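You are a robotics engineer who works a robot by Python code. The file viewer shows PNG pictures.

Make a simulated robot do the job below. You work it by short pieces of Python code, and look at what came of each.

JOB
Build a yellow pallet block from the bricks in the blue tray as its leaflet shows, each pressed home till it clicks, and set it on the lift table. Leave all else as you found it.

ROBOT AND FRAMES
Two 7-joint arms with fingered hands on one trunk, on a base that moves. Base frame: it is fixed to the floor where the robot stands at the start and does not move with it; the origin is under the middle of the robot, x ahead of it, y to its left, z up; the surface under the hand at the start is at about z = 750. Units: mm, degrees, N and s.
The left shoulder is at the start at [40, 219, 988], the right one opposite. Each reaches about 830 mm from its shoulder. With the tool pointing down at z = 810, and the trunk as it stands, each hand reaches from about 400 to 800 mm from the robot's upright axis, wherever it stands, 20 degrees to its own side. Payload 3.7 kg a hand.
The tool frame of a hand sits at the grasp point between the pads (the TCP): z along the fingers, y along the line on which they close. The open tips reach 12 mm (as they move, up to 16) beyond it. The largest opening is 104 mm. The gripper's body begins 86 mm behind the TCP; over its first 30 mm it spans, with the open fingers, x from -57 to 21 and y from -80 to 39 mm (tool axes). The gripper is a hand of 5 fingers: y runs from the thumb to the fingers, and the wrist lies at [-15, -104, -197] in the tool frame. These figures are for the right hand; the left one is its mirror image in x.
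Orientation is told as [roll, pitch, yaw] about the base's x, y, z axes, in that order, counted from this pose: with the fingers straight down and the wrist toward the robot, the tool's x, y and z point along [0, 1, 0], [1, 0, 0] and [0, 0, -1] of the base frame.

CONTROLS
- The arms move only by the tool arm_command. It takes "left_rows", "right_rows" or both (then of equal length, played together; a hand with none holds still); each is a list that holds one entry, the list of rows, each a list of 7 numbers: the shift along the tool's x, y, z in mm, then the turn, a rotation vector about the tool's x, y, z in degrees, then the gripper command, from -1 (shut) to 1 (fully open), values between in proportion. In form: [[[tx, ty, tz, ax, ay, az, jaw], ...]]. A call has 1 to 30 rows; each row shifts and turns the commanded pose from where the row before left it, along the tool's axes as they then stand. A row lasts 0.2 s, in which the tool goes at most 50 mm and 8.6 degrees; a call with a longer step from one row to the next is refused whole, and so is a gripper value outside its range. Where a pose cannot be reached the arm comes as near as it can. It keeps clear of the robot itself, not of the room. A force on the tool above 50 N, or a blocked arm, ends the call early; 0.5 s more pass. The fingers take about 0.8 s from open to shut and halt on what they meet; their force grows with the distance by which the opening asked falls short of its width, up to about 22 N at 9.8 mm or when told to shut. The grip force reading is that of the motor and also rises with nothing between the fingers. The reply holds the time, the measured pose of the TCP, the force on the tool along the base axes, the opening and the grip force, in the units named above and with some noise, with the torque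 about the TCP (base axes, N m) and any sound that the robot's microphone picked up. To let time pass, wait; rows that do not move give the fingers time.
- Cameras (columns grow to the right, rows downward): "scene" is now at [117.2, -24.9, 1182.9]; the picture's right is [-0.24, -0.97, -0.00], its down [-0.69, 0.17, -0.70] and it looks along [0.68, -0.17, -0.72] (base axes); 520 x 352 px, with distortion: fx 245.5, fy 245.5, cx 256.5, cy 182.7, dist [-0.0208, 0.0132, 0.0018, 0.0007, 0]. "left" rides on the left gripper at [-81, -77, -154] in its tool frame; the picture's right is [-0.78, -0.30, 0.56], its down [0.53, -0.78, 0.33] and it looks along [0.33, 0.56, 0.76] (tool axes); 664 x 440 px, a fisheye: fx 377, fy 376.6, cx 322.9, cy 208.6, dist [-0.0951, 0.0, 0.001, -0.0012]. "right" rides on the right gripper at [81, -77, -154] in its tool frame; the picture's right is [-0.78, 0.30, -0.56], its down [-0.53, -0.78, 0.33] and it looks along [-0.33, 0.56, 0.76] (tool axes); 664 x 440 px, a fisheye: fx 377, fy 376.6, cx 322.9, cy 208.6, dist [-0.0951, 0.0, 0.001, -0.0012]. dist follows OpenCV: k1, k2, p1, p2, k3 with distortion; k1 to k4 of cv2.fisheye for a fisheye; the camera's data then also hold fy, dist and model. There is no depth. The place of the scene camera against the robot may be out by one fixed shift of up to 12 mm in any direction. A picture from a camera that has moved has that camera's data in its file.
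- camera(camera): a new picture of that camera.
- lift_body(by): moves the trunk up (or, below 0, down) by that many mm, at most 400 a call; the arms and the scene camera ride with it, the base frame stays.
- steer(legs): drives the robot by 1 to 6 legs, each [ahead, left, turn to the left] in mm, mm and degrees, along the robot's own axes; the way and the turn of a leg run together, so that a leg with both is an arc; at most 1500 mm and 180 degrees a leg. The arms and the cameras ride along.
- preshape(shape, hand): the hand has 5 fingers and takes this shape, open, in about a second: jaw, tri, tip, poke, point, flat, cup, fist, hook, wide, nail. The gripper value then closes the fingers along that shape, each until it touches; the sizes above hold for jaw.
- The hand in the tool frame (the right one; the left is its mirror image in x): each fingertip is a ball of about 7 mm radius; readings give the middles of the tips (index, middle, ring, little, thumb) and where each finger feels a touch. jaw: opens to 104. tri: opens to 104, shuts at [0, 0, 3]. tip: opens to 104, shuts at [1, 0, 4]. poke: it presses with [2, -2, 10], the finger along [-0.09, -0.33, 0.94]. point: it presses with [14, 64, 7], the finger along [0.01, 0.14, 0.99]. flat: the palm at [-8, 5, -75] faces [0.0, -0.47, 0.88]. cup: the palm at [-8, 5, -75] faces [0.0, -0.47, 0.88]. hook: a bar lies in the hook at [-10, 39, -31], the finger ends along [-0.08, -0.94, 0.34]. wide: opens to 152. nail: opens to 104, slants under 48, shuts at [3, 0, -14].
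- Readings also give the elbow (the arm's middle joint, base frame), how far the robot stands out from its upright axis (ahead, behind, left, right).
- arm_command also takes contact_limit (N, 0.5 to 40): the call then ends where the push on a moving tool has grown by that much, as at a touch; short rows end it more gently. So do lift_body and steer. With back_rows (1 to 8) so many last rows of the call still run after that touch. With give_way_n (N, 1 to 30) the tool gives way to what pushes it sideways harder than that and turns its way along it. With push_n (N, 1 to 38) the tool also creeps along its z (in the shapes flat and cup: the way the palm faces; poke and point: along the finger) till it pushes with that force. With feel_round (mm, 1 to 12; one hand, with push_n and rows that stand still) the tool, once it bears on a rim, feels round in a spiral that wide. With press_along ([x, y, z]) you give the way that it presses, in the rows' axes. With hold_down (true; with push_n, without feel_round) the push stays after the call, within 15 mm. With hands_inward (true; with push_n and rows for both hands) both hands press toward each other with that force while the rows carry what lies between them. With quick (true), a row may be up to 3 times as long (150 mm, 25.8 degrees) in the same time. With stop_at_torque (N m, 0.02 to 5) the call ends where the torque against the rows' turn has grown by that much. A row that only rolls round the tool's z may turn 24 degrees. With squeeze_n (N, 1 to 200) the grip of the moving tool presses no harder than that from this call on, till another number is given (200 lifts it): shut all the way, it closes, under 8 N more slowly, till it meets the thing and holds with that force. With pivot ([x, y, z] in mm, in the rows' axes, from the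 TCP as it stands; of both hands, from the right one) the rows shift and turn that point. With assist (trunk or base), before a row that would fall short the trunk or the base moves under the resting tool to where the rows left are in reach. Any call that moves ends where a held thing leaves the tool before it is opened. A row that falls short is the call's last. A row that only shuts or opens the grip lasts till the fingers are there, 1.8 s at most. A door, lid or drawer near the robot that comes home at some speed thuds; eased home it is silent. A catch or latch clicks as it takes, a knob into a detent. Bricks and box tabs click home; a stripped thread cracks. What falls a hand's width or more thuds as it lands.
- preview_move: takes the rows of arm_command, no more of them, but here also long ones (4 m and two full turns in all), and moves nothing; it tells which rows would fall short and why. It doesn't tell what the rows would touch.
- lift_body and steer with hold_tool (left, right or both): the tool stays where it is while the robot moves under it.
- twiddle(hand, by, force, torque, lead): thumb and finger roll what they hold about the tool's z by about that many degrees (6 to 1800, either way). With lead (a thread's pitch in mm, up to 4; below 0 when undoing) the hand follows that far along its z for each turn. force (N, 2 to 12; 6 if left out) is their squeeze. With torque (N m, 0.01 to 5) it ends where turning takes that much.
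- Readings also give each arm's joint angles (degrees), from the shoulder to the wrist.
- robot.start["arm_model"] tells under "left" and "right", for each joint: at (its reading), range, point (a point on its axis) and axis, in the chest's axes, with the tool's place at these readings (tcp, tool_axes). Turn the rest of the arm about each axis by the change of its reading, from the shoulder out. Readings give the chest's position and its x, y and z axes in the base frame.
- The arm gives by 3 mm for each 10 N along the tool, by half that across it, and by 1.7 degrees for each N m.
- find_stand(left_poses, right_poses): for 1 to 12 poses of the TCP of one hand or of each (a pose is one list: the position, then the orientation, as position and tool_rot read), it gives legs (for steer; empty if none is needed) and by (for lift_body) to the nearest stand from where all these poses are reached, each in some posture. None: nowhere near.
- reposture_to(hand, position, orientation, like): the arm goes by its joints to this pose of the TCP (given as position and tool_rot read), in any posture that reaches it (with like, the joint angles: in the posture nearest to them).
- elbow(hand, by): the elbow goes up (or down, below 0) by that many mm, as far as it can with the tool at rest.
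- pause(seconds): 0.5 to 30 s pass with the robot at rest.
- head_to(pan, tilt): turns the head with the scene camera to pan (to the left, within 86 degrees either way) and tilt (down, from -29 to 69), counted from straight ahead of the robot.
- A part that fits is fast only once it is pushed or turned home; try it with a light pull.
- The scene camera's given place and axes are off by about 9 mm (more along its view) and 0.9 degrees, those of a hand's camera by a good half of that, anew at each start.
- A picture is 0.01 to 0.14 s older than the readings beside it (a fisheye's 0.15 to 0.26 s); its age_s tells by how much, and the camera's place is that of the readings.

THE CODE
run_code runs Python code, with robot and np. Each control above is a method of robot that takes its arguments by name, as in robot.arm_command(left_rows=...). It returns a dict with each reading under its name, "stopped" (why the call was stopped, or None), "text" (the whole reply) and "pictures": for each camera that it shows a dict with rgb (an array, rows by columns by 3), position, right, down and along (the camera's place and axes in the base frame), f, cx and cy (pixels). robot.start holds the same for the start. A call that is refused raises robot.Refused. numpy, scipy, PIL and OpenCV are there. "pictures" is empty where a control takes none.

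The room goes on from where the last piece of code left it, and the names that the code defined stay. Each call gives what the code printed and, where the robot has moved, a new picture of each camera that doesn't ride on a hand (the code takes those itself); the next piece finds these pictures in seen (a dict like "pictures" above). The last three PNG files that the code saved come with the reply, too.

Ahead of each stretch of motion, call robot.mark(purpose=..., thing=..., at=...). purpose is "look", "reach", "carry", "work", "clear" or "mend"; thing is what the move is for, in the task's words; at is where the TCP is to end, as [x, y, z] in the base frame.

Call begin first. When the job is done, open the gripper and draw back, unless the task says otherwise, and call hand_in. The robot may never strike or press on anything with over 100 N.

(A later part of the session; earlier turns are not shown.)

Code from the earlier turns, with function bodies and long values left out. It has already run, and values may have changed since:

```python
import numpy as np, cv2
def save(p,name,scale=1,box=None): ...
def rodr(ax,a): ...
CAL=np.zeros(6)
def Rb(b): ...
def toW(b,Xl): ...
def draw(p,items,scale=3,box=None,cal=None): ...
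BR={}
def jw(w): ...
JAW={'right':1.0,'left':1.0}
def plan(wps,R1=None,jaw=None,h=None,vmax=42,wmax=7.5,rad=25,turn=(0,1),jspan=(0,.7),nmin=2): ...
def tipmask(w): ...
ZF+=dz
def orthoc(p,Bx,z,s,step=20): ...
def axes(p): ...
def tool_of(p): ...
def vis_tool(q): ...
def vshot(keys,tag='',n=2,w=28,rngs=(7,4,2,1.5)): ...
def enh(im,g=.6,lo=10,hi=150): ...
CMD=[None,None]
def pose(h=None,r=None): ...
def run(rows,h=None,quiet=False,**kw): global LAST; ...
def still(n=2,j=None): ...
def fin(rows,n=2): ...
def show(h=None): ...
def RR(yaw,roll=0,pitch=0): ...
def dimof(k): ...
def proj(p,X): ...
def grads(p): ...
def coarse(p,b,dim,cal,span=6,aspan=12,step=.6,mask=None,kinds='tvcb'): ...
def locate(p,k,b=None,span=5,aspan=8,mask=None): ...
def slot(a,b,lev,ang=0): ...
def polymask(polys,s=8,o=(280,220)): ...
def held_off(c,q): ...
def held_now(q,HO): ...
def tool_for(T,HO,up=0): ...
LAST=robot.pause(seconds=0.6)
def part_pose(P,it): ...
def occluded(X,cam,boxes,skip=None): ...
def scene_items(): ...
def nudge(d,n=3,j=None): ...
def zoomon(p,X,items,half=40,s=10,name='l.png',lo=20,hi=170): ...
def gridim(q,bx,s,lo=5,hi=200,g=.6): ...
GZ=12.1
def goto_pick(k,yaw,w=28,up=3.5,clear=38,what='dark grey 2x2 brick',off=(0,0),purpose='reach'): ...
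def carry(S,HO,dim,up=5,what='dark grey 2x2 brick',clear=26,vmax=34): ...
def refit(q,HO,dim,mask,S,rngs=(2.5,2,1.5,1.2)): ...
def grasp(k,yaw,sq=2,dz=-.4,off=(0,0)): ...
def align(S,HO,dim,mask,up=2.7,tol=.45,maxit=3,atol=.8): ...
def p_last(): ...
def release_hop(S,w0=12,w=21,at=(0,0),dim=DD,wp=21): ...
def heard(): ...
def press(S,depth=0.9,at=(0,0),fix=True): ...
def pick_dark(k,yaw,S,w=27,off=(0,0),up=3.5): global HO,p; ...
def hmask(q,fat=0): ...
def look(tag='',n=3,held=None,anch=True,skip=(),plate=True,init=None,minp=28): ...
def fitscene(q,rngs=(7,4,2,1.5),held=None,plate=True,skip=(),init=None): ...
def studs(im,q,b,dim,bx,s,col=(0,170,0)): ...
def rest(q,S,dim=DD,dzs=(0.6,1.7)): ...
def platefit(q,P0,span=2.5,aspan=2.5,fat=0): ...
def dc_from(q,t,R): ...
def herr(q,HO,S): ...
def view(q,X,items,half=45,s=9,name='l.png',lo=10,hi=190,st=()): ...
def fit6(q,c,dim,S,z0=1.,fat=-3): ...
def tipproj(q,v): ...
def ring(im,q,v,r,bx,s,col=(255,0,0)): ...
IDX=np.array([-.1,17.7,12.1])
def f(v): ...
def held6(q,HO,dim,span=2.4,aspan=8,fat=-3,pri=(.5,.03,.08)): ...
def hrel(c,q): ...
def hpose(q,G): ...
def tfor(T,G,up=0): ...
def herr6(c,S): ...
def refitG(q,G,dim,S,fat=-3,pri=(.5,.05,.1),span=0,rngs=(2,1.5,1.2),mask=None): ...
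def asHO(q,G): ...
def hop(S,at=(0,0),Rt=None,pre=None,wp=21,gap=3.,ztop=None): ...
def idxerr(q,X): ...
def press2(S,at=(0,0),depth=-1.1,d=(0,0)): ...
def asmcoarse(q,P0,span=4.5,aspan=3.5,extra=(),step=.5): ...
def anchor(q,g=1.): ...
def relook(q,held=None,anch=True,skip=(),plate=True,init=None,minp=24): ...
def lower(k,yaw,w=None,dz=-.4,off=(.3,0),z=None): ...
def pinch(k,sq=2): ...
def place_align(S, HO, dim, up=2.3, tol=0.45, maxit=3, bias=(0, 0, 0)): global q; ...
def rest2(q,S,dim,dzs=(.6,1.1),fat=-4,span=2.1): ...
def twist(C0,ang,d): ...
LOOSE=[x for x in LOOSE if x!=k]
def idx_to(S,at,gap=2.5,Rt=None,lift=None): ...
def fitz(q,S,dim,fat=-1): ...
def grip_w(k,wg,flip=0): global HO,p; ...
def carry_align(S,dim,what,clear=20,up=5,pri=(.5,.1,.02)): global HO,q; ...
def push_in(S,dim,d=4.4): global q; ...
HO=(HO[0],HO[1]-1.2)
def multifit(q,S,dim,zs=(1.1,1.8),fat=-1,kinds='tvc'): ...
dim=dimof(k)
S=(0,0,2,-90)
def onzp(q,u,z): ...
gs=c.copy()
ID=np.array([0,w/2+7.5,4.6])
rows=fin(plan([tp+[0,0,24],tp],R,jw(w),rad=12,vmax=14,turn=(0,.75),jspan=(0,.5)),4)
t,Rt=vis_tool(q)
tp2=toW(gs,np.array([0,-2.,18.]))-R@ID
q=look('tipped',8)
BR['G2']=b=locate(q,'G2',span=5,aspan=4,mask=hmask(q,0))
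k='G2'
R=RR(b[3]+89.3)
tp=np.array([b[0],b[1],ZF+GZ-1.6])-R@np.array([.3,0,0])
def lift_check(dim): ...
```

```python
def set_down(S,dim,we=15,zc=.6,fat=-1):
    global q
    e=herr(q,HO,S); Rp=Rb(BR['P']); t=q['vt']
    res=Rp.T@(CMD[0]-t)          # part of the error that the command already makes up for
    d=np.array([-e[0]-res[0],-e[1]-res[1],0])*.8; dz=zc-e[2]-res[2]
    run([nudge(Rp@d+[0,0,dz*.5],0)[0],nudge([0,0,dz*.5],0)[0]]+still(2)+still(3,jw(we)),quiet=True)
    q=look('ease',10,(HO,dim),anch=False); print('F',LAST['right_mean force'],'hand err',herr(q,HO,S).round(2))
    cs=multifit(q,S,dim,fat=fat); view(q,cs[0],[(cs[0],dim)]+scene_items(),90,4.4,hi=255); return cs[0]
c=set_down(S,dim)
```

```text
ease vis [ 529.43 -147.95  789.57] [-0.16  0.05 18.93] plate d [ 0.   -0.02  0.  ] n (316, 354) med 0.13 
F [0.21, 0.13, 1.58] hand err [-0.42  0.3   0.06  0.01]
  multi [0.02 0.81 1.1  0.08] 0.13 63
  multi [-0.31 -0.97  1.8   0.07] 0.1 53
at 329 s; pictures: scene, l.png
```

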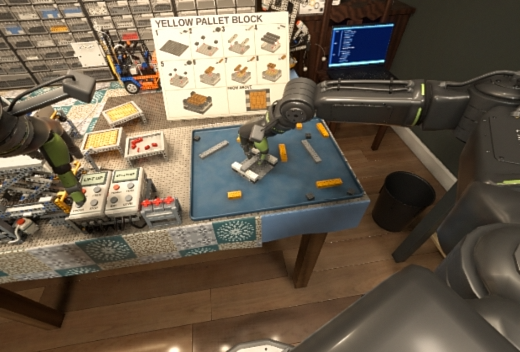

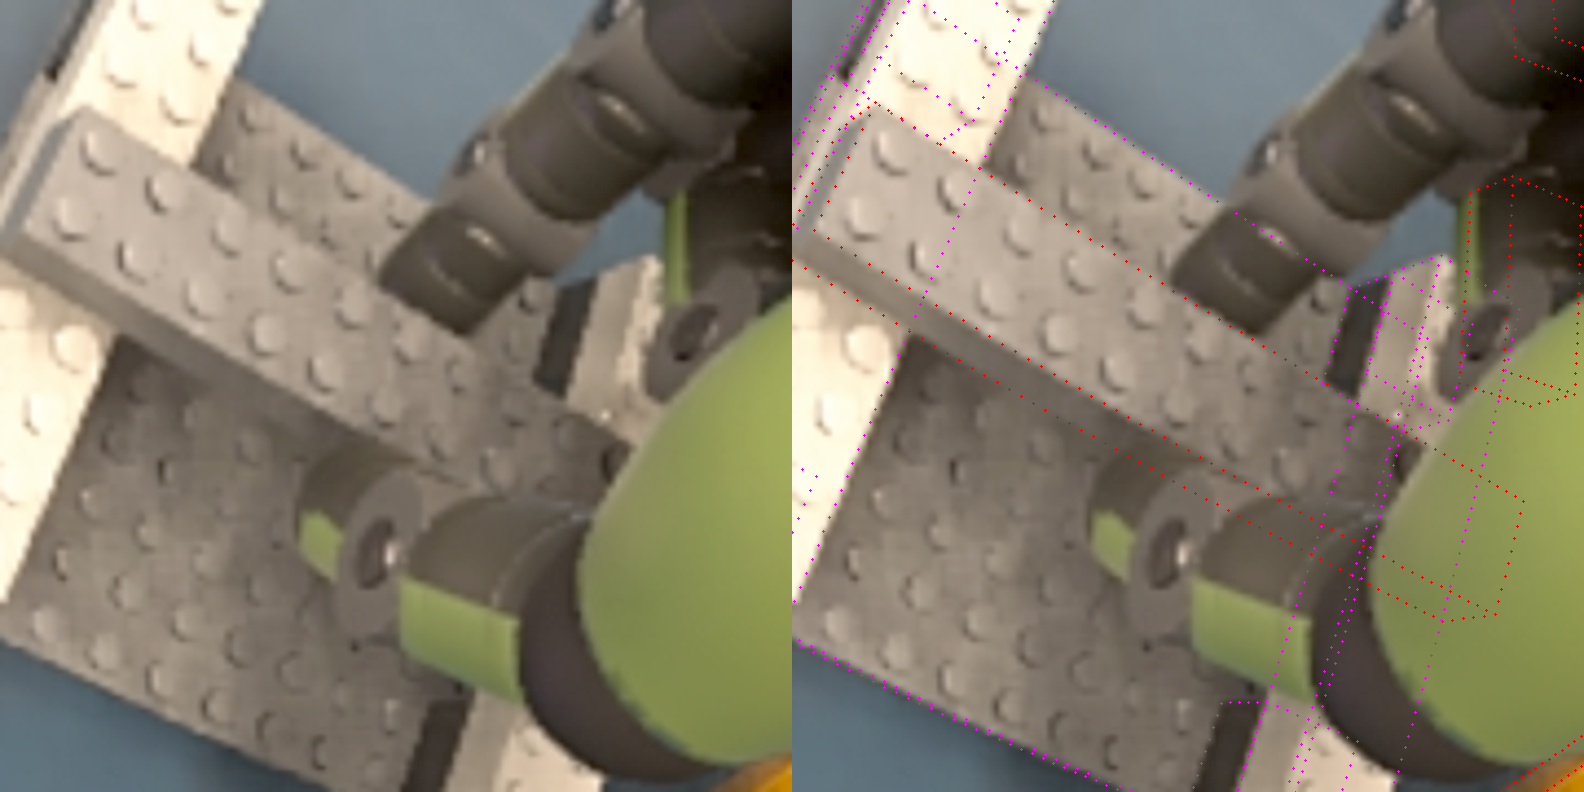

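```python
robot.mark(purpose='work',thing='grey 2x12 brick',at=[513,-154,785])
q=hop(S,at=(0,0),pre=[(.6,21)])
cs=multifit(q,S,dim,(1.1,)); c=cs[0]
X=toW(slot(*S),np.array([0,0,9.6])); print(idxerr(q,X).round(2))
T=slot(*S)+[0,0,1.1,0]
view(q,toW(T,np.array([-32,0,0])),[(T,dim)]+scene_items(),42,9.5,hi=255,st=[(T,dim)])
```

```text
t 331.2 p [509.1, -150.2, 802.6] [0.1, 0.0, 19.1] F [0.2, 0.7, -1.0] T [0.03, -0.01, 0.0] w 21.0 g 0.1 idx [0.3, 16.8, 4.2] th [-0.1, -18.4, 2.8]   {'mean force': [-0.08, -0.06, -0.11]}
hop vis [ 511.78 -153.81  804.27] [-0.11  0.03 18.94] plate d [ 0.01 -0.1   0.04] n (323, 320) med 0.14   vis-cmd [-1.05  0.27 -0.13] [0.05 0.04 0.01]
  multi [ 0.04  1.13  1.1  -1.3 ] 0.16 75
[-0.89  0.71  4.56]
at 331 s; pictures: scene, l.png
```

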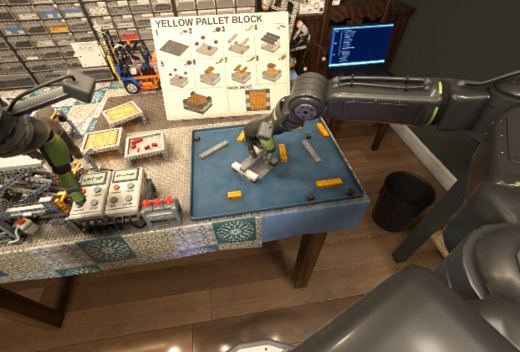

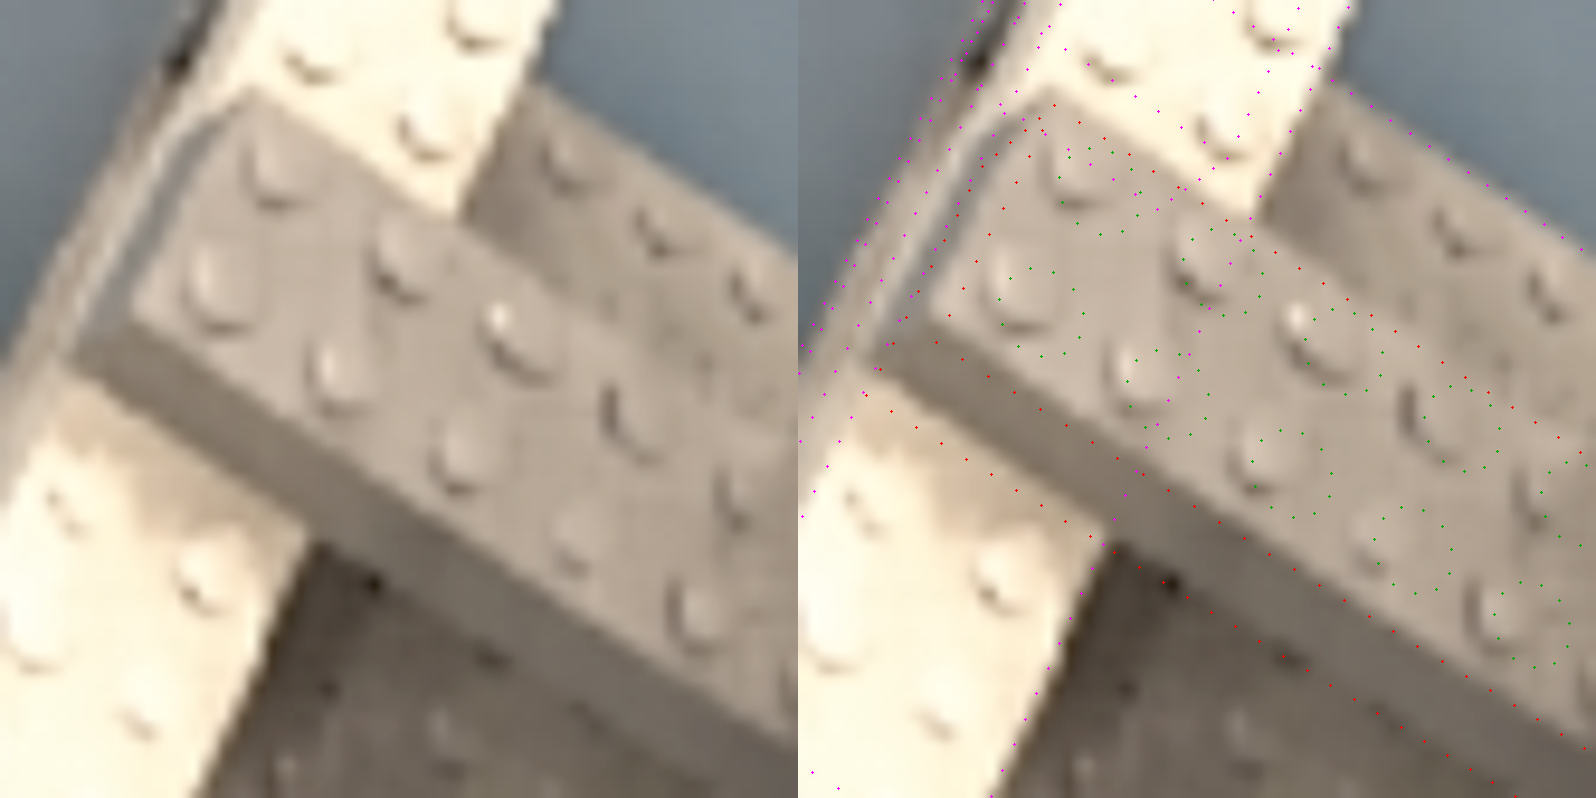

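```python
Rp=Rb(BR['P'])
X=toW(slot(*S),np.array([0,0,9.6]))+Rp@[-.1,.8,0]; d=X-(CMD[0]+CMD[1]@IDX); d[2]=0
run([nudge(d+[0,0,-2],0)[0],nudge([0,0,-2],0)[0],nudge(Rp@[0,-.5,-1.2],0)[0],nudge(Rp@[0,-.4,-.6],0)[0]]+still(4))
q=look('light',12,anch=False)
cs=multifit(q,S,dim,(1.1,)); c=cs[0]; print(idxerr(q,toW(slot(*S),np.array([0,0,9.6]))).round(2))
T=slot(*S)+[0,0,1.1,0]
view(q,toW(T,np.array([-32,0,0])),[(T,dim)]+scene_items(),42,9.5,hi=255,st=[(T,dim)])
```

```text
t 333.1 p [511.2, -150.8, 798.4] [0.2, -0.4, 19.4] F [-2.1, 1.2, 4.6] T [0.05, -0.08, 0.02] w 22.2 g 0.2 idx [0.3, 16.8, 4.2] th [-0.1, -18.4, 2.8]   {'mean force': [-0.56, 0.14, 4.46], 'touch': [[3.0, 19.4, 10.7], None, None, None, None]}
light vis [ 512.98 -153.39  800.48] [ 0.01 -0.53 19.04] plate d [-0.06  0.07 -0.03] n (320, 327) med 0.12 
  multi [ 0.95 -0.19  1.1  -0.91] 0.15 68
[0.53 0.69 0.94]
at 333 s; pictures: scene, l.png
```

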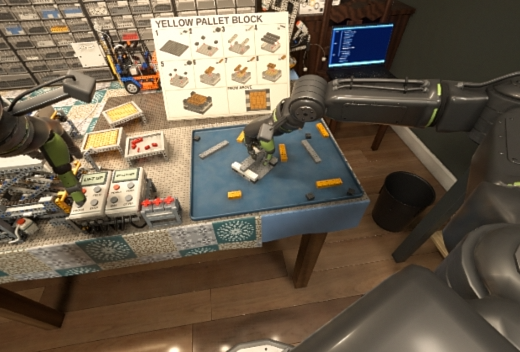

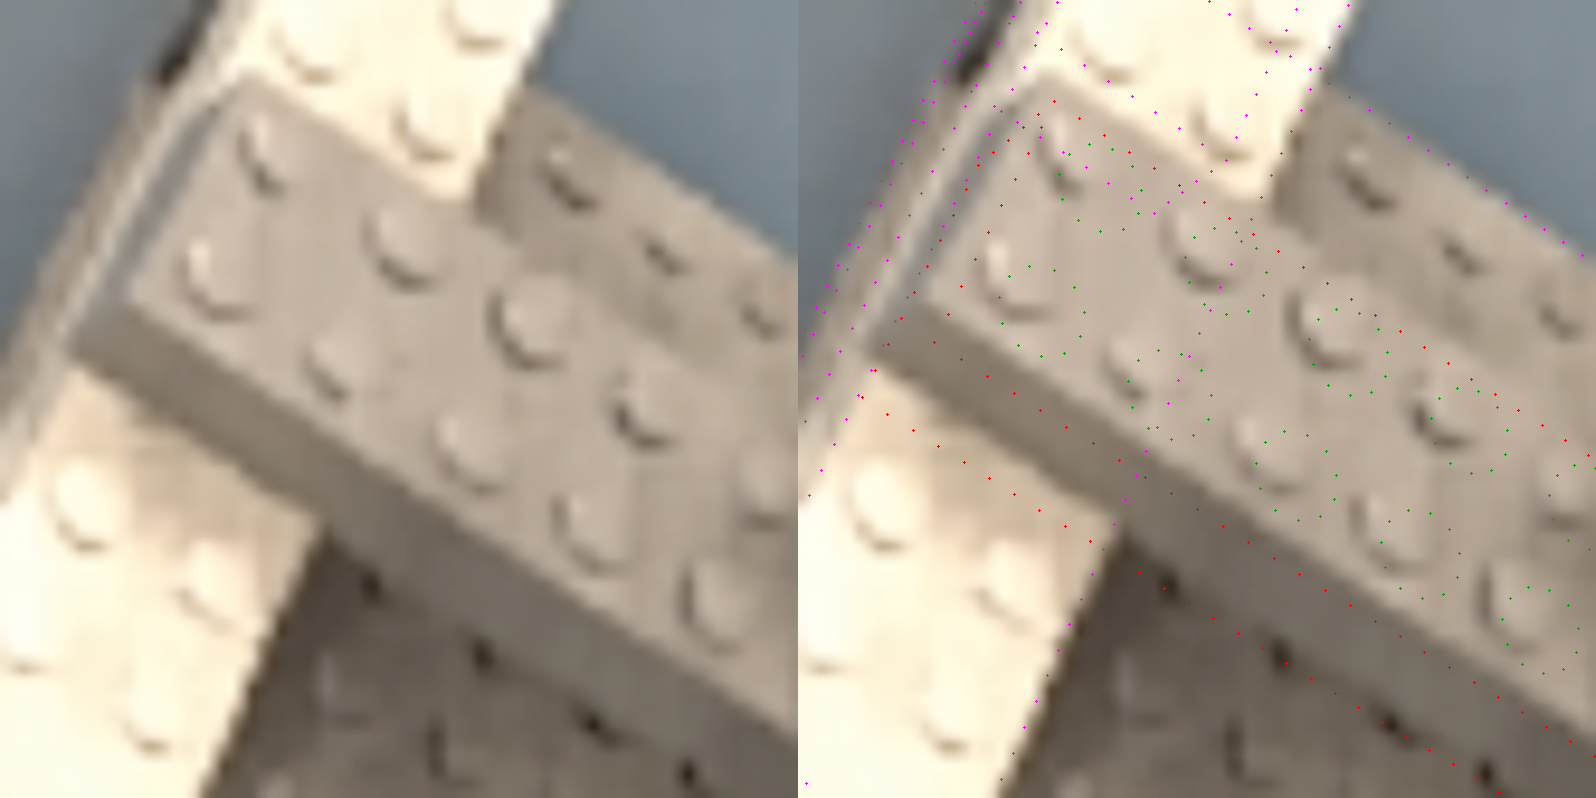

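```python
run([nudge(Rp@[-.6,-.4,0],0)[0],nudge(Rp@[-.5,-.4,0],0)[0]]+still(4))
q=look('light',12,anch=False)
cs=multifit(q,S,dim,(1.1,)); c=cs[0]; print(idxerr(q,toW(slot(*S),np.array([0,0,9.6]))).round(2))
T=slot(*S)+[0,0,1.1,0]
view(q,toW(T,np.array([-32,0,0])),[(T,dim)]+scene_items(),42,9.5,hi=255,st=[(T,dim)])
```

```text
t 334.4 p [511.5, -151.2, 800.2] [0.2, -0.4, 19.4] F [-1.2, 1.2, 4.7] T [0.09, -0.05, -0.01] w 21.4 g 0.1 idx [-0.1, 17.8, 4.4] th [-0.1, -18.4, 2.8]   {'mean force': [-1.07, 1.05, 4.89], 'touch': [[3.2, 20.4, 12.2], None, None, None, None]}
light vis [ 512.05 -154.13  801.19] [ 0.05 -0.55 19.14] plate d [ 0.05 -0.01  0.03] n (312, 330) med 0.11 
  multi [ 1.03 -0.4   1.1  -1.06] 0.14 64
[-0.63  0.35  1.66]
at 334 s; pictures: scene, l.png
```

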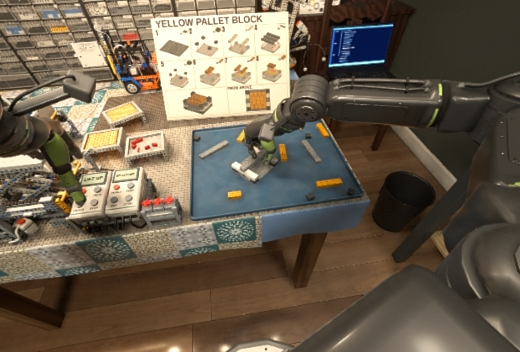

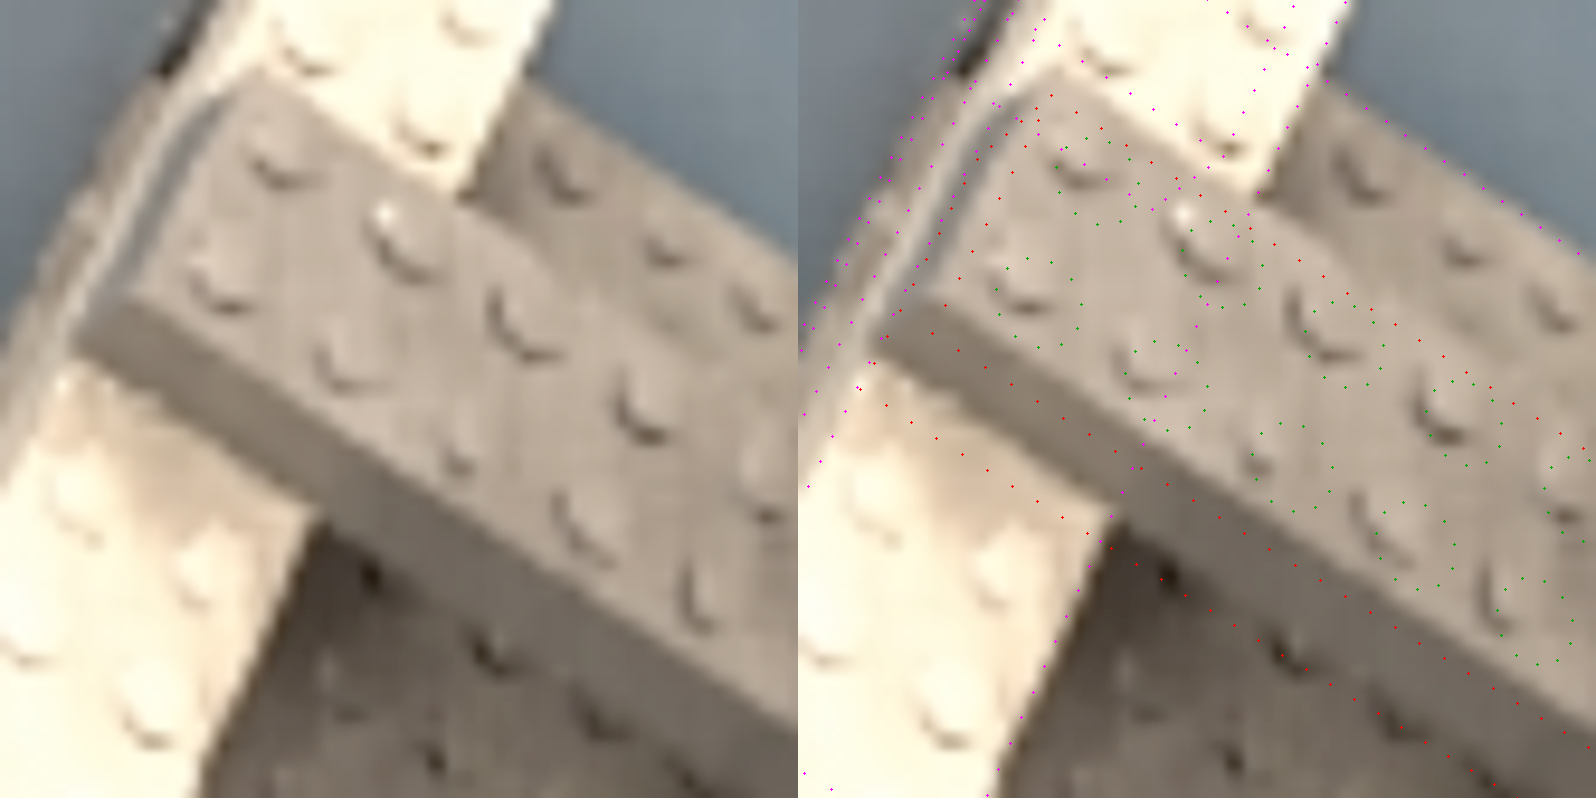

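```python
robot.mark(purpose='mend',thing='grey 2x12 brick',at=[523,-129,791])
T=slot(*S); R=RR(BR['P'][3]); Xp=toW(T,np.array([-20,0,0])); tp=Xp+[0,0,1.1+11.8]-R@np.array([0,0,0])
c0=CMD[0].copy(); zt=T[2]+9.6+1.7+1.7+12.1+5
r1=plan([[c0[0],c0[1],zt],[tp[0],tp[1],zt]],R,jw(24),vmax=8,rad=3,jspan=(.4,.8),turn=(.3,.9))
sv=[CMD[0].copy(),CMD[1].copy()]; CMD[0],CMD[1]=np.array([tp[0],tp[1],zt]),R; JAW['right']=jw(24)
r2=plan([tp],vmax=7); CMD[0],CMD[1]=sv
run(fin(r1+r2,4))
q=look('low',10); t,Rt=vis_tool(q); print('hand in slot',(Rb(BR['P']).T@(t-slot(*S)[:3])).round(2))
cs=multifit(q,S,dim,(1.4,)); c=cs[0]
T=slot(*S)+[0,0,1.1,0]
view(q,toW(T,np.array([-32,0,0])),[(T,dim)]+scene_items(),42,9.5,hi=255,st=[(T,dim)])
```

```text
t 337.3 p [520.8, -125.9, 790.8] [0.0, -0.2, 19.3] F [-0.1, -0.2, 1.1] T [0.01, -0.01, -0.03] w 22.2 g 0.1 idx [0.6, 19.0, 4.6] th [0.1, -20.1, 3.5]   {'mean force': [0.09, 0.08, 0.05]}
low vis [ 523.12 -129.48  790.86] [-0.04 -0.16 19.  ] plate d [ 0.03 -0.01  0.01] n (288, 340) med 0.12   vis-cmd [-0.11  0.08 -0.04] [ 0.01 -0.16  0.36]
hand in slot [-0.09 20.13 12.86]
  multi [ 0.96  0.99  1.4  -1.04] 0.21 56
at 337 s; pictures: scene, l.png
```

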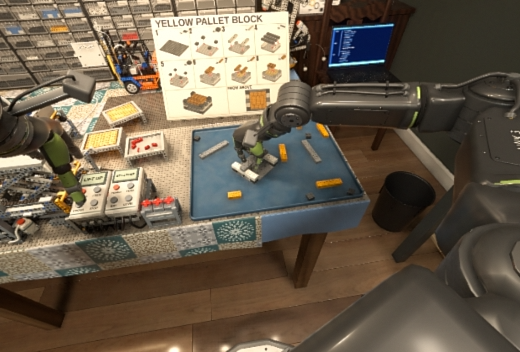

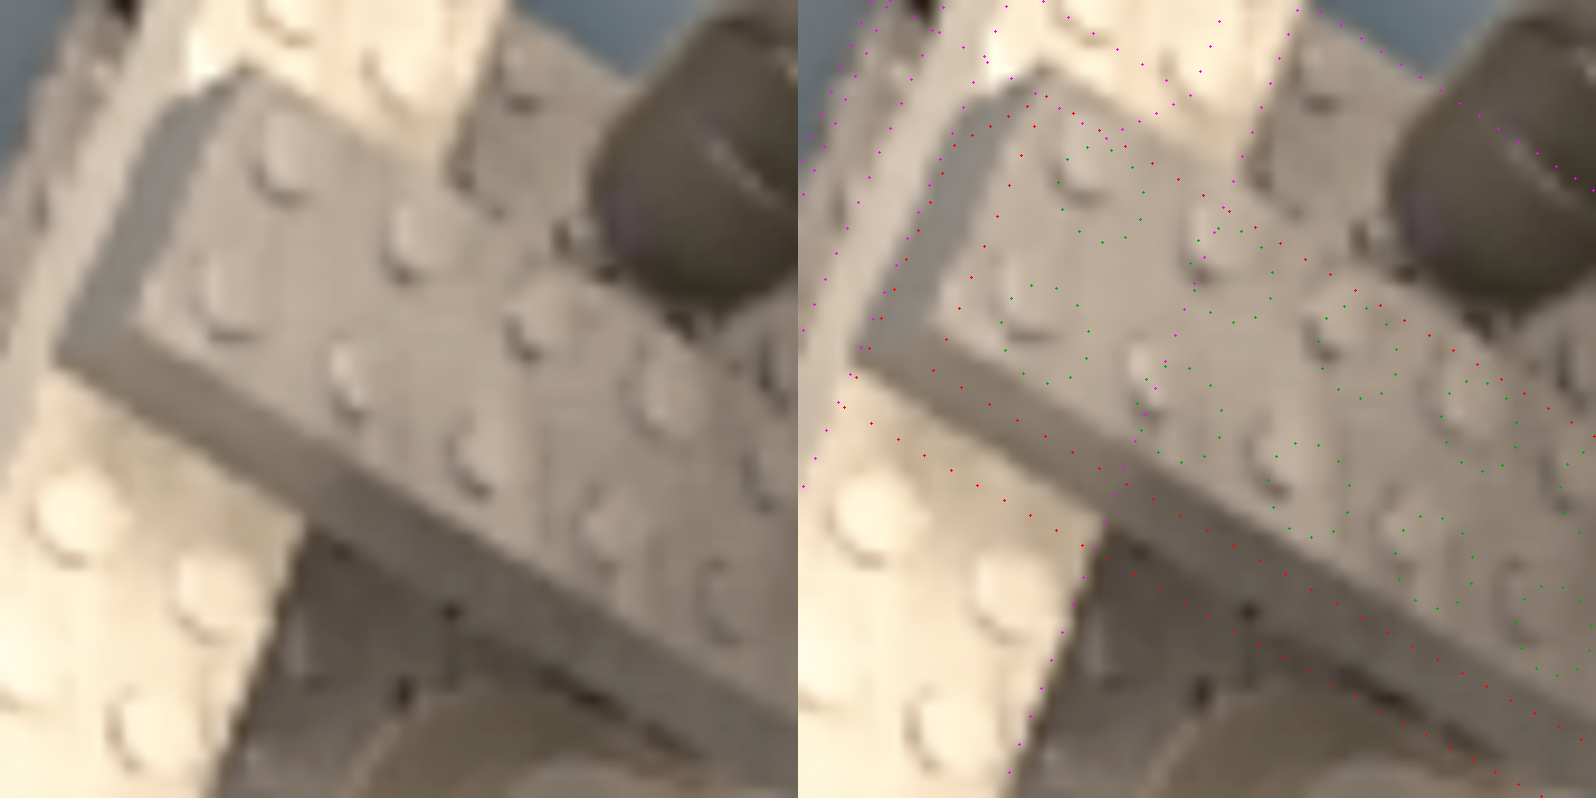

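```python
Rp=Rb(BR['P'])
run(still(3,jw(15))+[nudge(Rp@[0,-1.1,0],0,jw(15))[0]]+still(4,jw(15)))
q=look('fix',12,anch=False); t,Rt=vis_tool(q); print('hand in slot',(Rb(BR['P']).T@(t-slot(*S)[:3])).round(2))
cs=multifit(q,S,dim,(1.1,)); c=cs[0]
T=slot(*S)+[0,0,1.1,0]
view(q,toW(T,np.array([-32,0,0])),[(T,dim)]+scene_items(),42,9.5,hi=255,st=[(T,dim)])
```

```text
t 339.8 p [521.9, -127.0, 789.6] [0.0, -0.2, 19.3] F [-0.3, 0.4, 0.9] T [-0.02, 0.0, -0.01] w 17.1 g 5.6 idx [0.6, 11.7, 2.6] th [0.8, -14.4, 3.1]   {'mean force': [0.1, -0.31, 0.29], 'touch': [[0.7, 7.0, 3.2], None, None, None, [0.2, -9.1, 2.4]]}
fix vis [ 523.89 -130.28  790.66] [-0.05 -0.15 19.  ] plate d [-0.02  0.02  0.  ] n (314, 348) med 0.12 
hand in slot [ 0.39 19.1  12.66]
  multi [-0.16 -0.24  1.1   0.87] 0.12 41
at 340 s; pictures: scene, l.png
```

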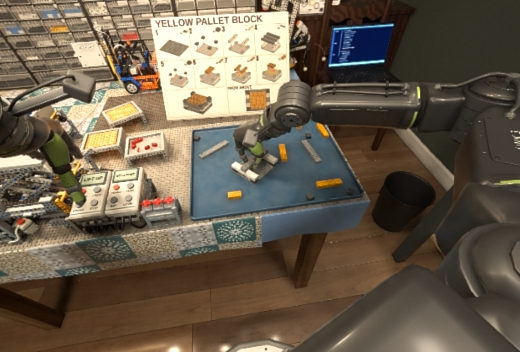

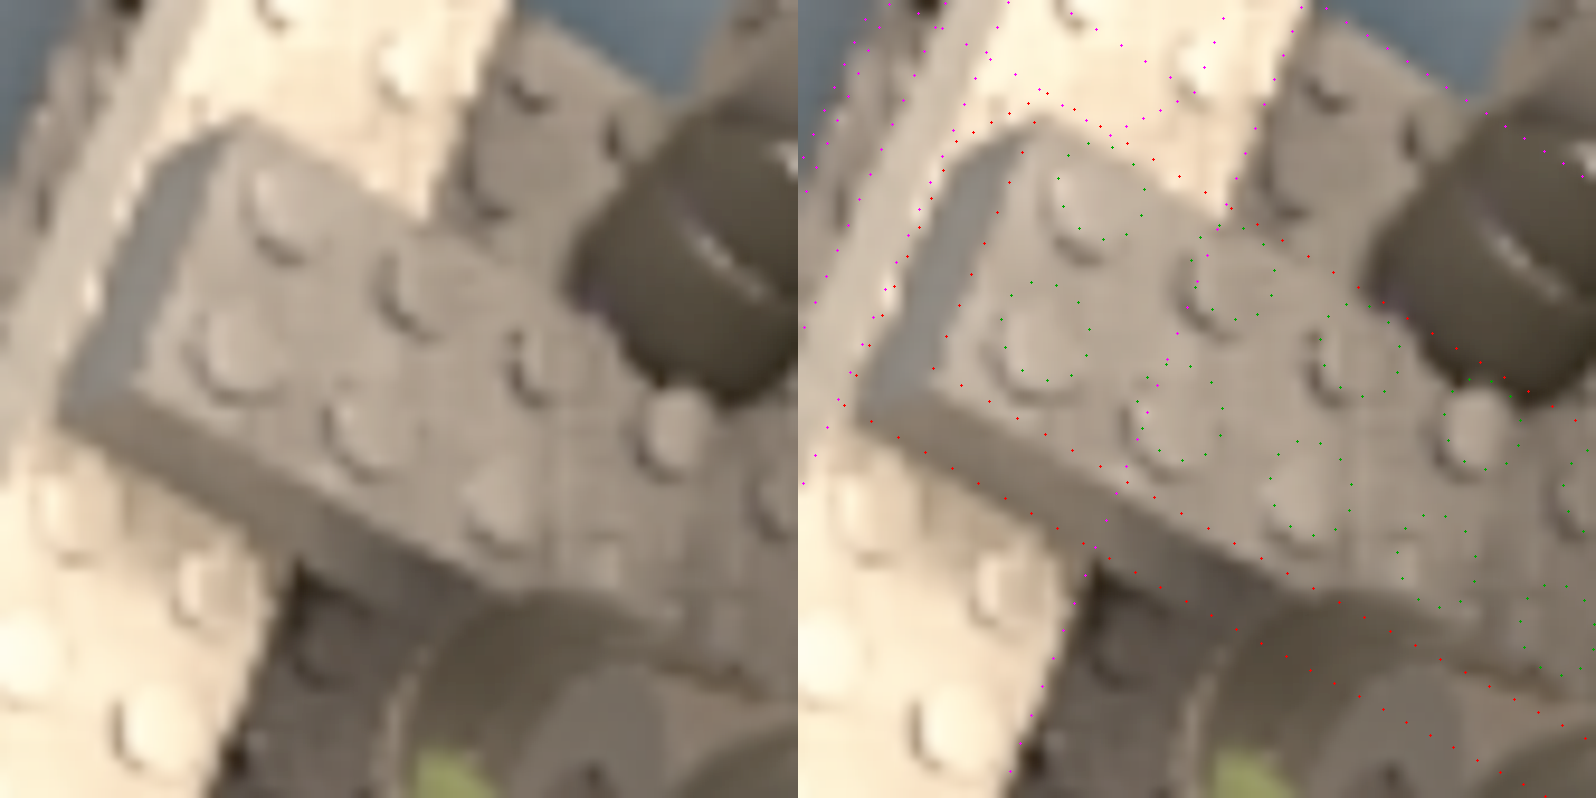

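```python
run(still(2,jw(18.2))+still(3,jw(22)),quiet=True)
q=look('fix',12,anch=False)
cs=multifit(q,S,dim,(1.1,)); c=cs[0]
T=slot(*S)+[0,0,1.1,0]
view(q,toW(T,np.array([-32,0,0])),[(T,dim)]+scene_items(),42,9.5,hi=255,st=[(T,dim)])
```

```text
fix vis [ 523.87 -130.6   791.14] [-0.03 -0.14 19.02] plate d [ 0.03 -0.01 -0.03] n (293, 346) med 0.12 
  multi [ 0.18 -0.38  1.1   1.44] 0.13 54
at 341 s; pictures: scene, l.png
```

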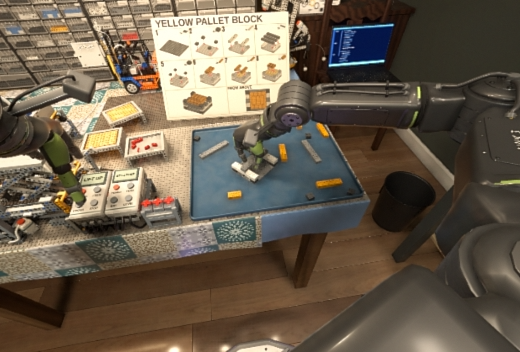

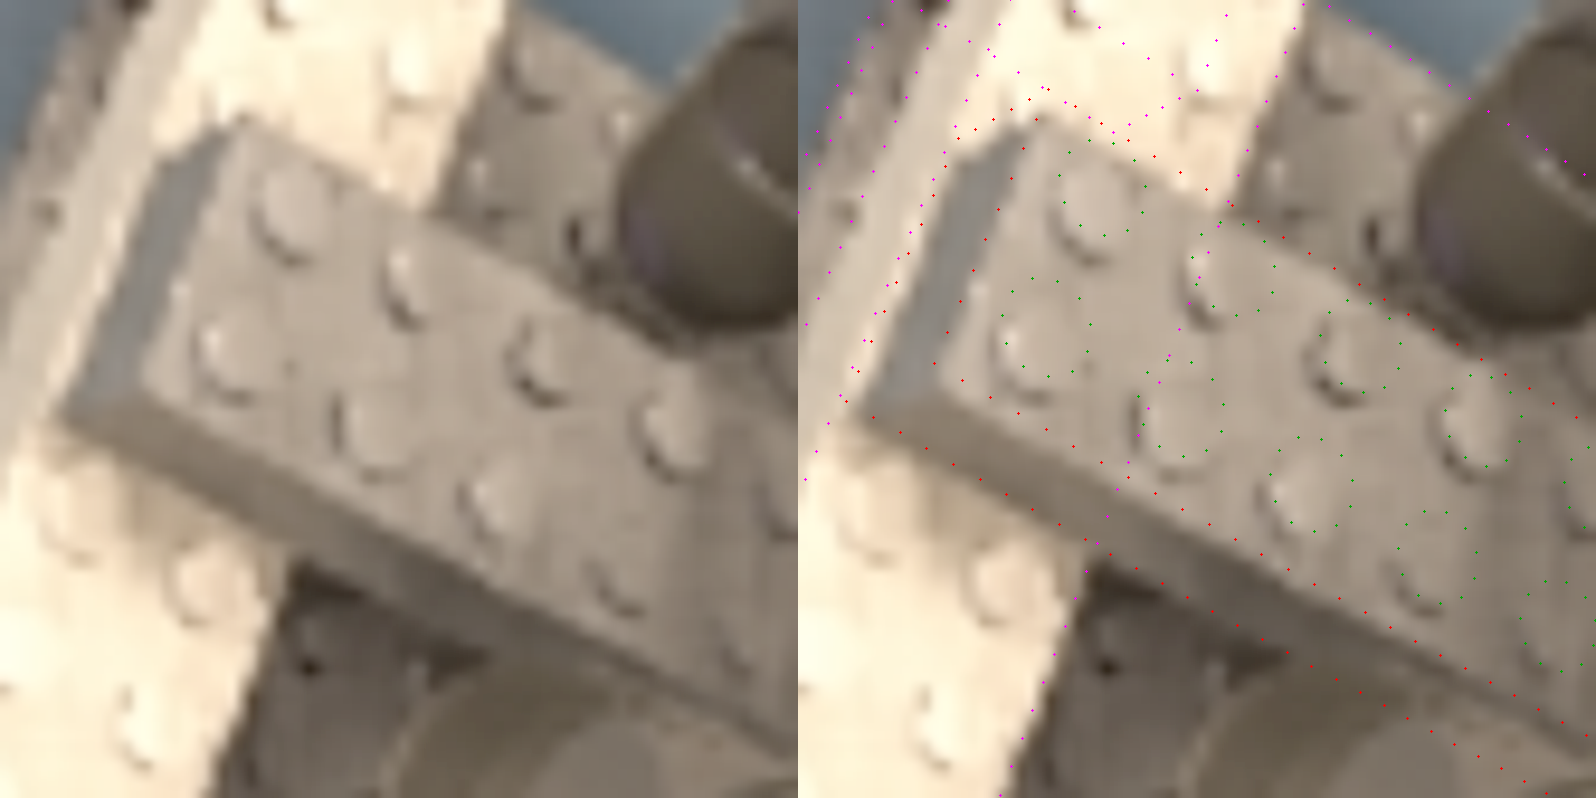

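```python
T=slot(*S); Rz=rodr((0,0,1),np.radians(-1.2)); tp=T[:3]+Rz@(CMD[0]-T[:3])+Rb(BR['P'])@[-.1,.2,.3]
rows=plan([tp],Rz@CMD[1],nmin=1,vmax=3)+still(1)+still(3,jw(15.5))
run(rows,quiet=True)
run([nudge([0,0,-1.2],0)[0]]+still(3))
q=look('fix',12,anch=False); t,Rt=vis_tool(q); print('hand in slot',(Rb(BR['P']).T@(t-slot(*S)[:3])).round(2))
cs=multifit(q,S,dim,(1.1,)); c=cs[0]
T=slot(*S)+[0,0,1.1,0]
view(q,toW(T,np.array([-25,0,0])),[(T,dim)]+scene_items(),52,7.5,hi=255,st=[(T,dim)])
```

```text
t 344.7 p [522.0, -126.4, 790.4] [0.1, 0.0, 17.9] F [-0.5, -0.4, 2.3] T [-0.02, 0.02, -0.01] w 16.7 g 2.6 idx [1.3, 14.3, 2.9] th [-0.5, -13.4, 2.0]   {'mean force': [-0.77, 0.33, 2.63], 'touch': [[1.2, 9.4, 3.1], None, None, None, [0.9, -7.5, 3.2]]}
fix vis [ 523.33 -130.36  790.79] [ 0.06 -0.14 17.64] plate d [ 0.9   0.57 -0.26] n (321, 343) med 0.12 
hand in slot [-1.33 18.96 12.79]
  multi [-0.01  0.88  1.1  -0.08] 0.11 31
at 345 s; pictures: scene, l.png
```

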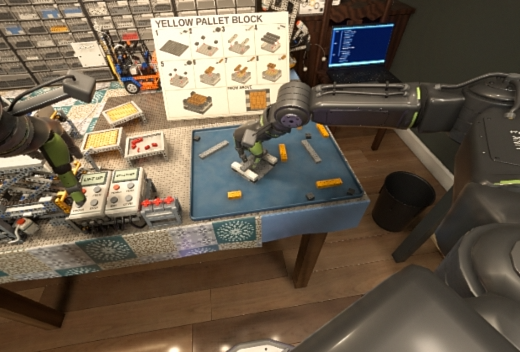

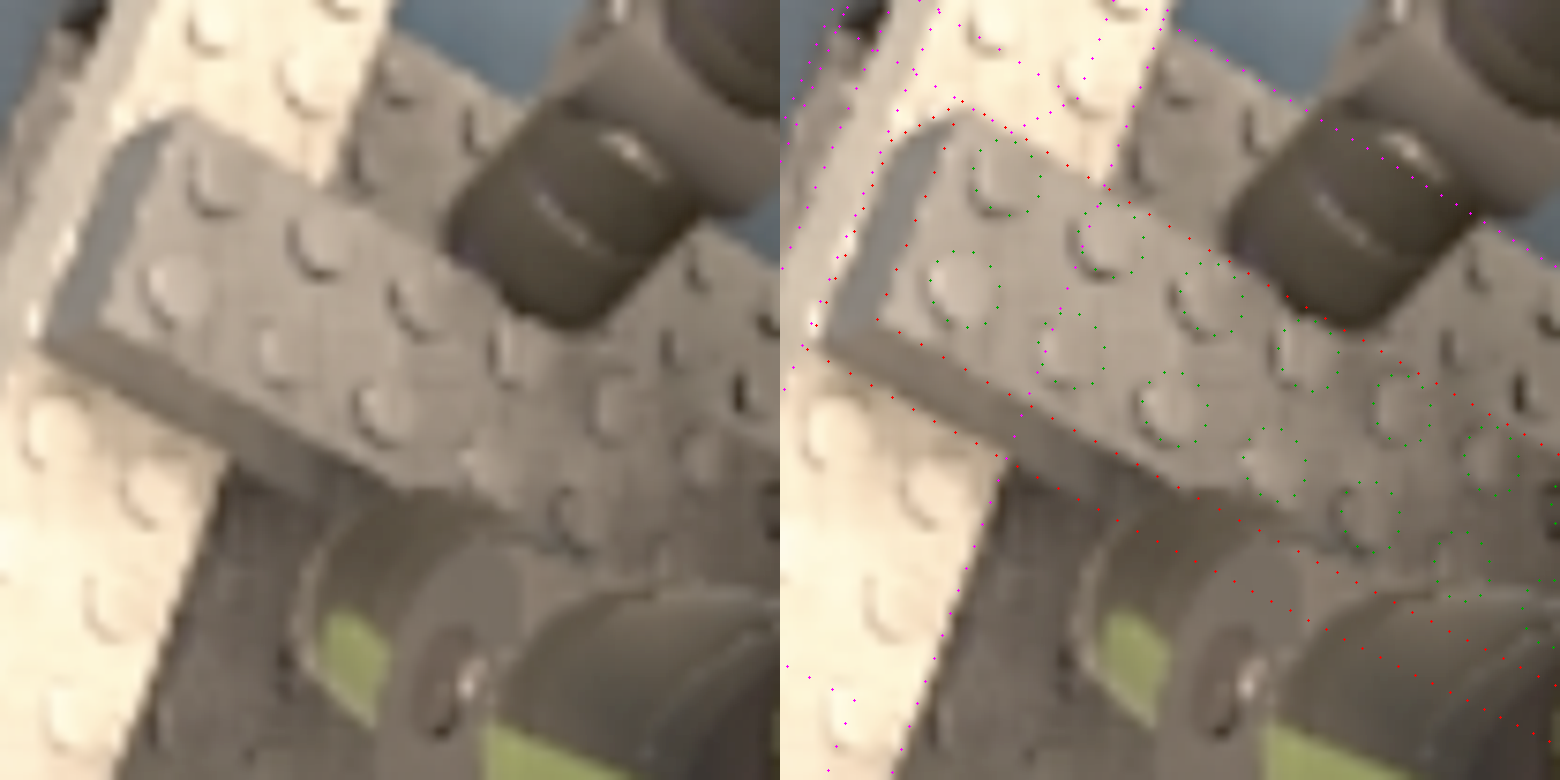

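```python
robot.mark(purpose='work',thing='grey 2x12 brick',at=[514,-153,785])
q=hop(S,at=(0,0),pre=[(.8,22),(.5,22)])
cs=multifit(q,S,dim,(.9,)); c=cs[0]
T=slot(*S)+[0,0,.9,0]
view(q,toW(T,np.array([-25,0,0])),[(T,dim)]+scene_items(),52,7.5,hi=255,st=[(T,dim)])
```

```text
t 347.5 p [512.0, -149.0, 803.9] [0.1, 0.0, 17.9] F [-0.6, 0.4, 0.1] T [-0.02, -0.01, 0.0] w 23.8 g 0.0 idx [-0.3, 17.9, 4.0] th [-0.3, -17.3, 1.8]   {'mean force': [-0.27, -0.13, -0.18]}
hop vis [ 513.02 -152.64  803.73] [ 0.11 -0.13 17.62] plate d [-0.04 -0.1   0.04] n (324, 304) med 0.11   vis-cmd [-0.62  0.59 -0.63] [ 0.14  0.04 -0.11]
  multi [0.17 1.7  0.9  0.02] 0.15 70
at 348 s; pictures: scene, l.png
```

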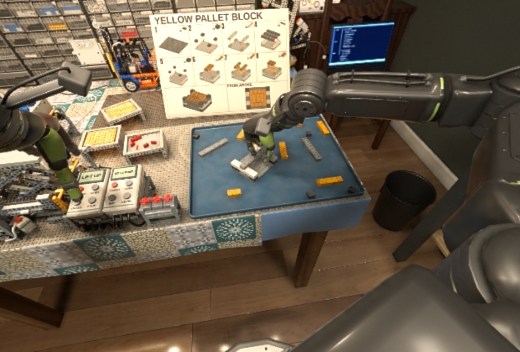

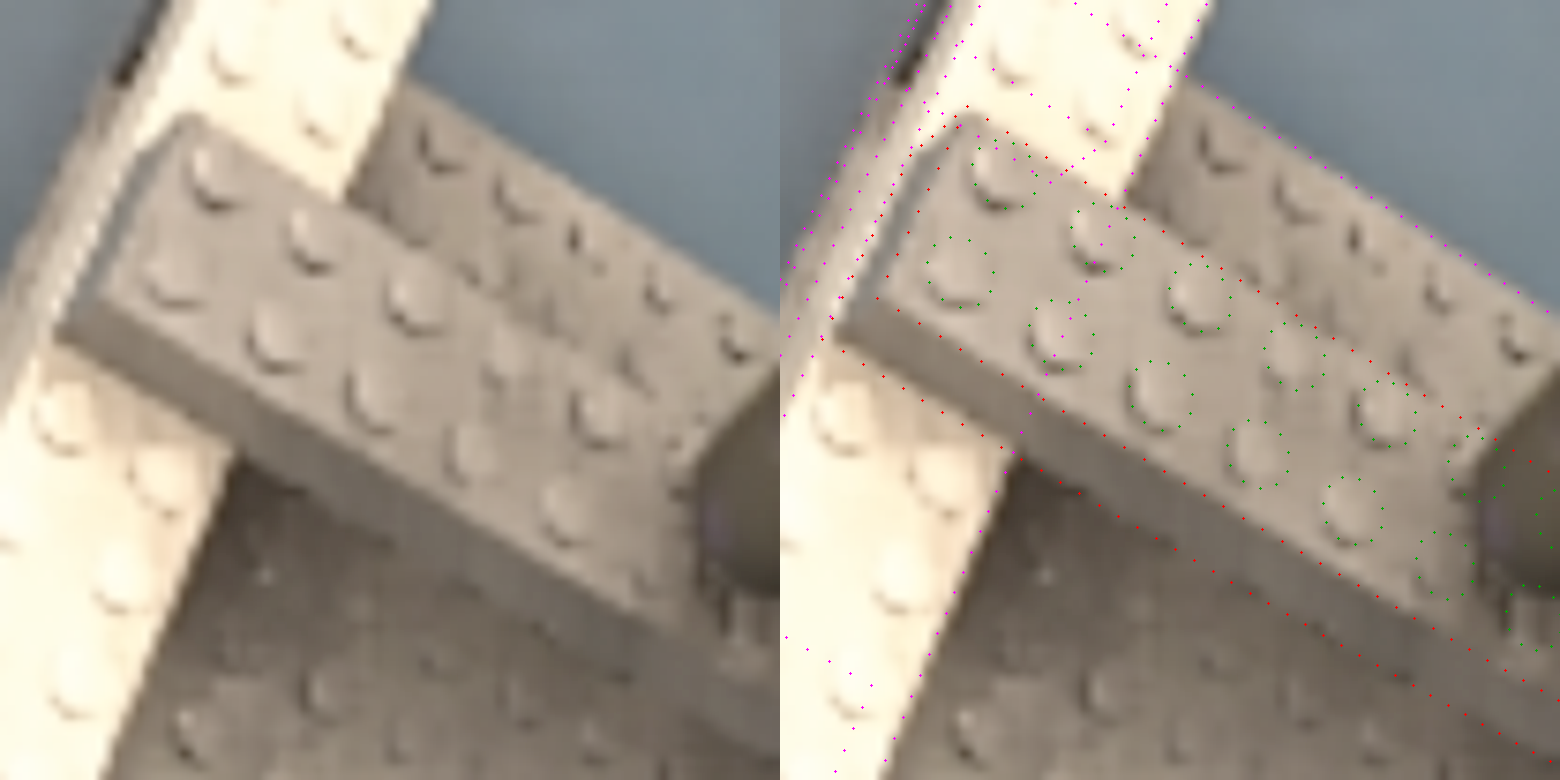

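```python
def press_mid(S,dim,at=(0,0),depth=-3.3,fat=-1):
    global q
    X=toW(slot(*S),np.array([at[0],at[1],9.6])); d=(X-(CMD[0]+CMD[1]@IDX))[:2]
    ok=press2(S,at=at,d=d,depth=depth); print('click',ok)
    q=look('pressed',8,anch=False); c=fitz(q,S,dim,fat)
    T=slot(*S); view(q,T,[(T,dim)]+scene_items(),90,4.4,hi=255); return ok
ok=press_mid(S,dim)
```

```text
t 349.8 p [514.0, -149.7, 796.5] [0.2, -1.8, 17.9] F [-2.8, -3.1, 22.6] T [0.19, -0.31, 0.01] w 23.7 g 0.0 idx [0.3, 15.2, 3.1] th [-0.3, -17.3, 1.8]   {'mean force': [-2.03, -2.44, 22.1], 'touch': [[4.4, 15.7, 10.7], None, None, None, None]}
click False
pressed vis [ 516.02 -152.48  798.45] [ 0.01 -1.79 17.59] plate d [ 0.04  0.08 -0.01] n (318, 335) med 0.13 
  fitz z 0.43 tilt [-5.02 -0.07] e 0.26 120
at 350 s; pictures: scene, l.png
```

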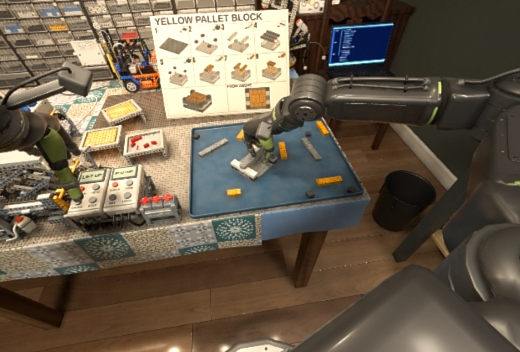

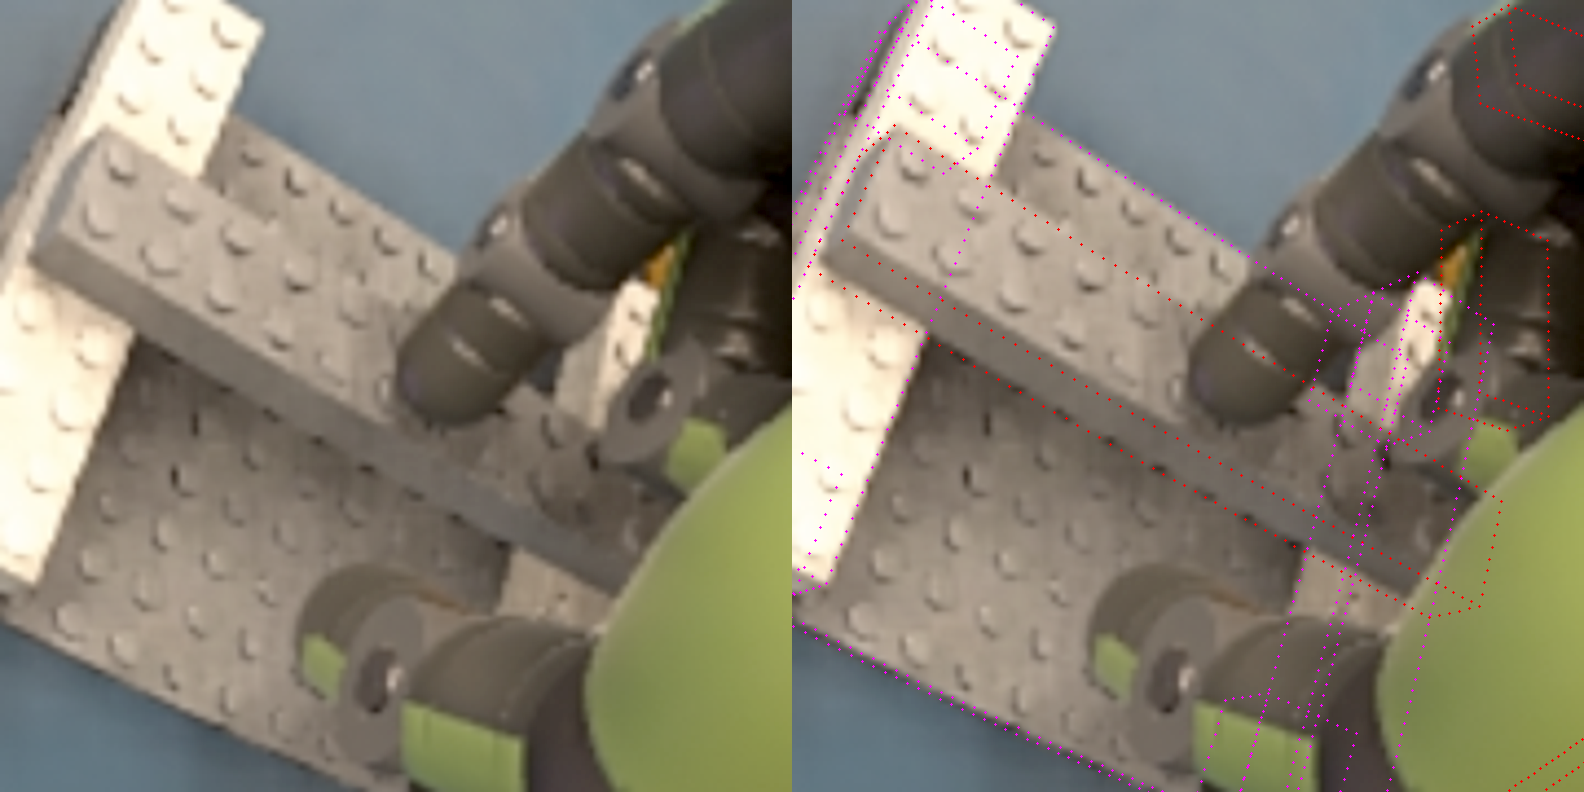

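```python
Rp=Rb(BR['P'])
run([nudge(Rp@[-1.,0,-1],0)[0],nudge(Rp@[-.8,0,-1.2],0)[0],nudge([0,0,-1.],0)[0]]+still(2))
q=look('pressed',8,anch=False); c=fitz(q,S,dim)
```

```text
t 351.1 p [510.8, -149.9, 797.3] [0.3, -2.3, 17.9] F [-5.9, -3.3, 27.4] T [0.2, -0.43, -0.01] w 22.4 g 0.0 idx [-0.8, 16.9, 4.4] th [-0.3, -17.3, 1.8]   {'mean force': [-5.23, -3.02, 27.83], 'touch': [[3.5, 18.8, 12.6], None, None, None, None]}
pressed vis [ 513.35 -152.91  798.73] [ 0.01 -2.26 17.68] plate d [ 0.02  0.03 -0.02] n (313, 306) med 0.12 
  fitz z 0.38 tilt [-5.16 -0.12] e 0.19 117
at 351 s; pictures: scene
```

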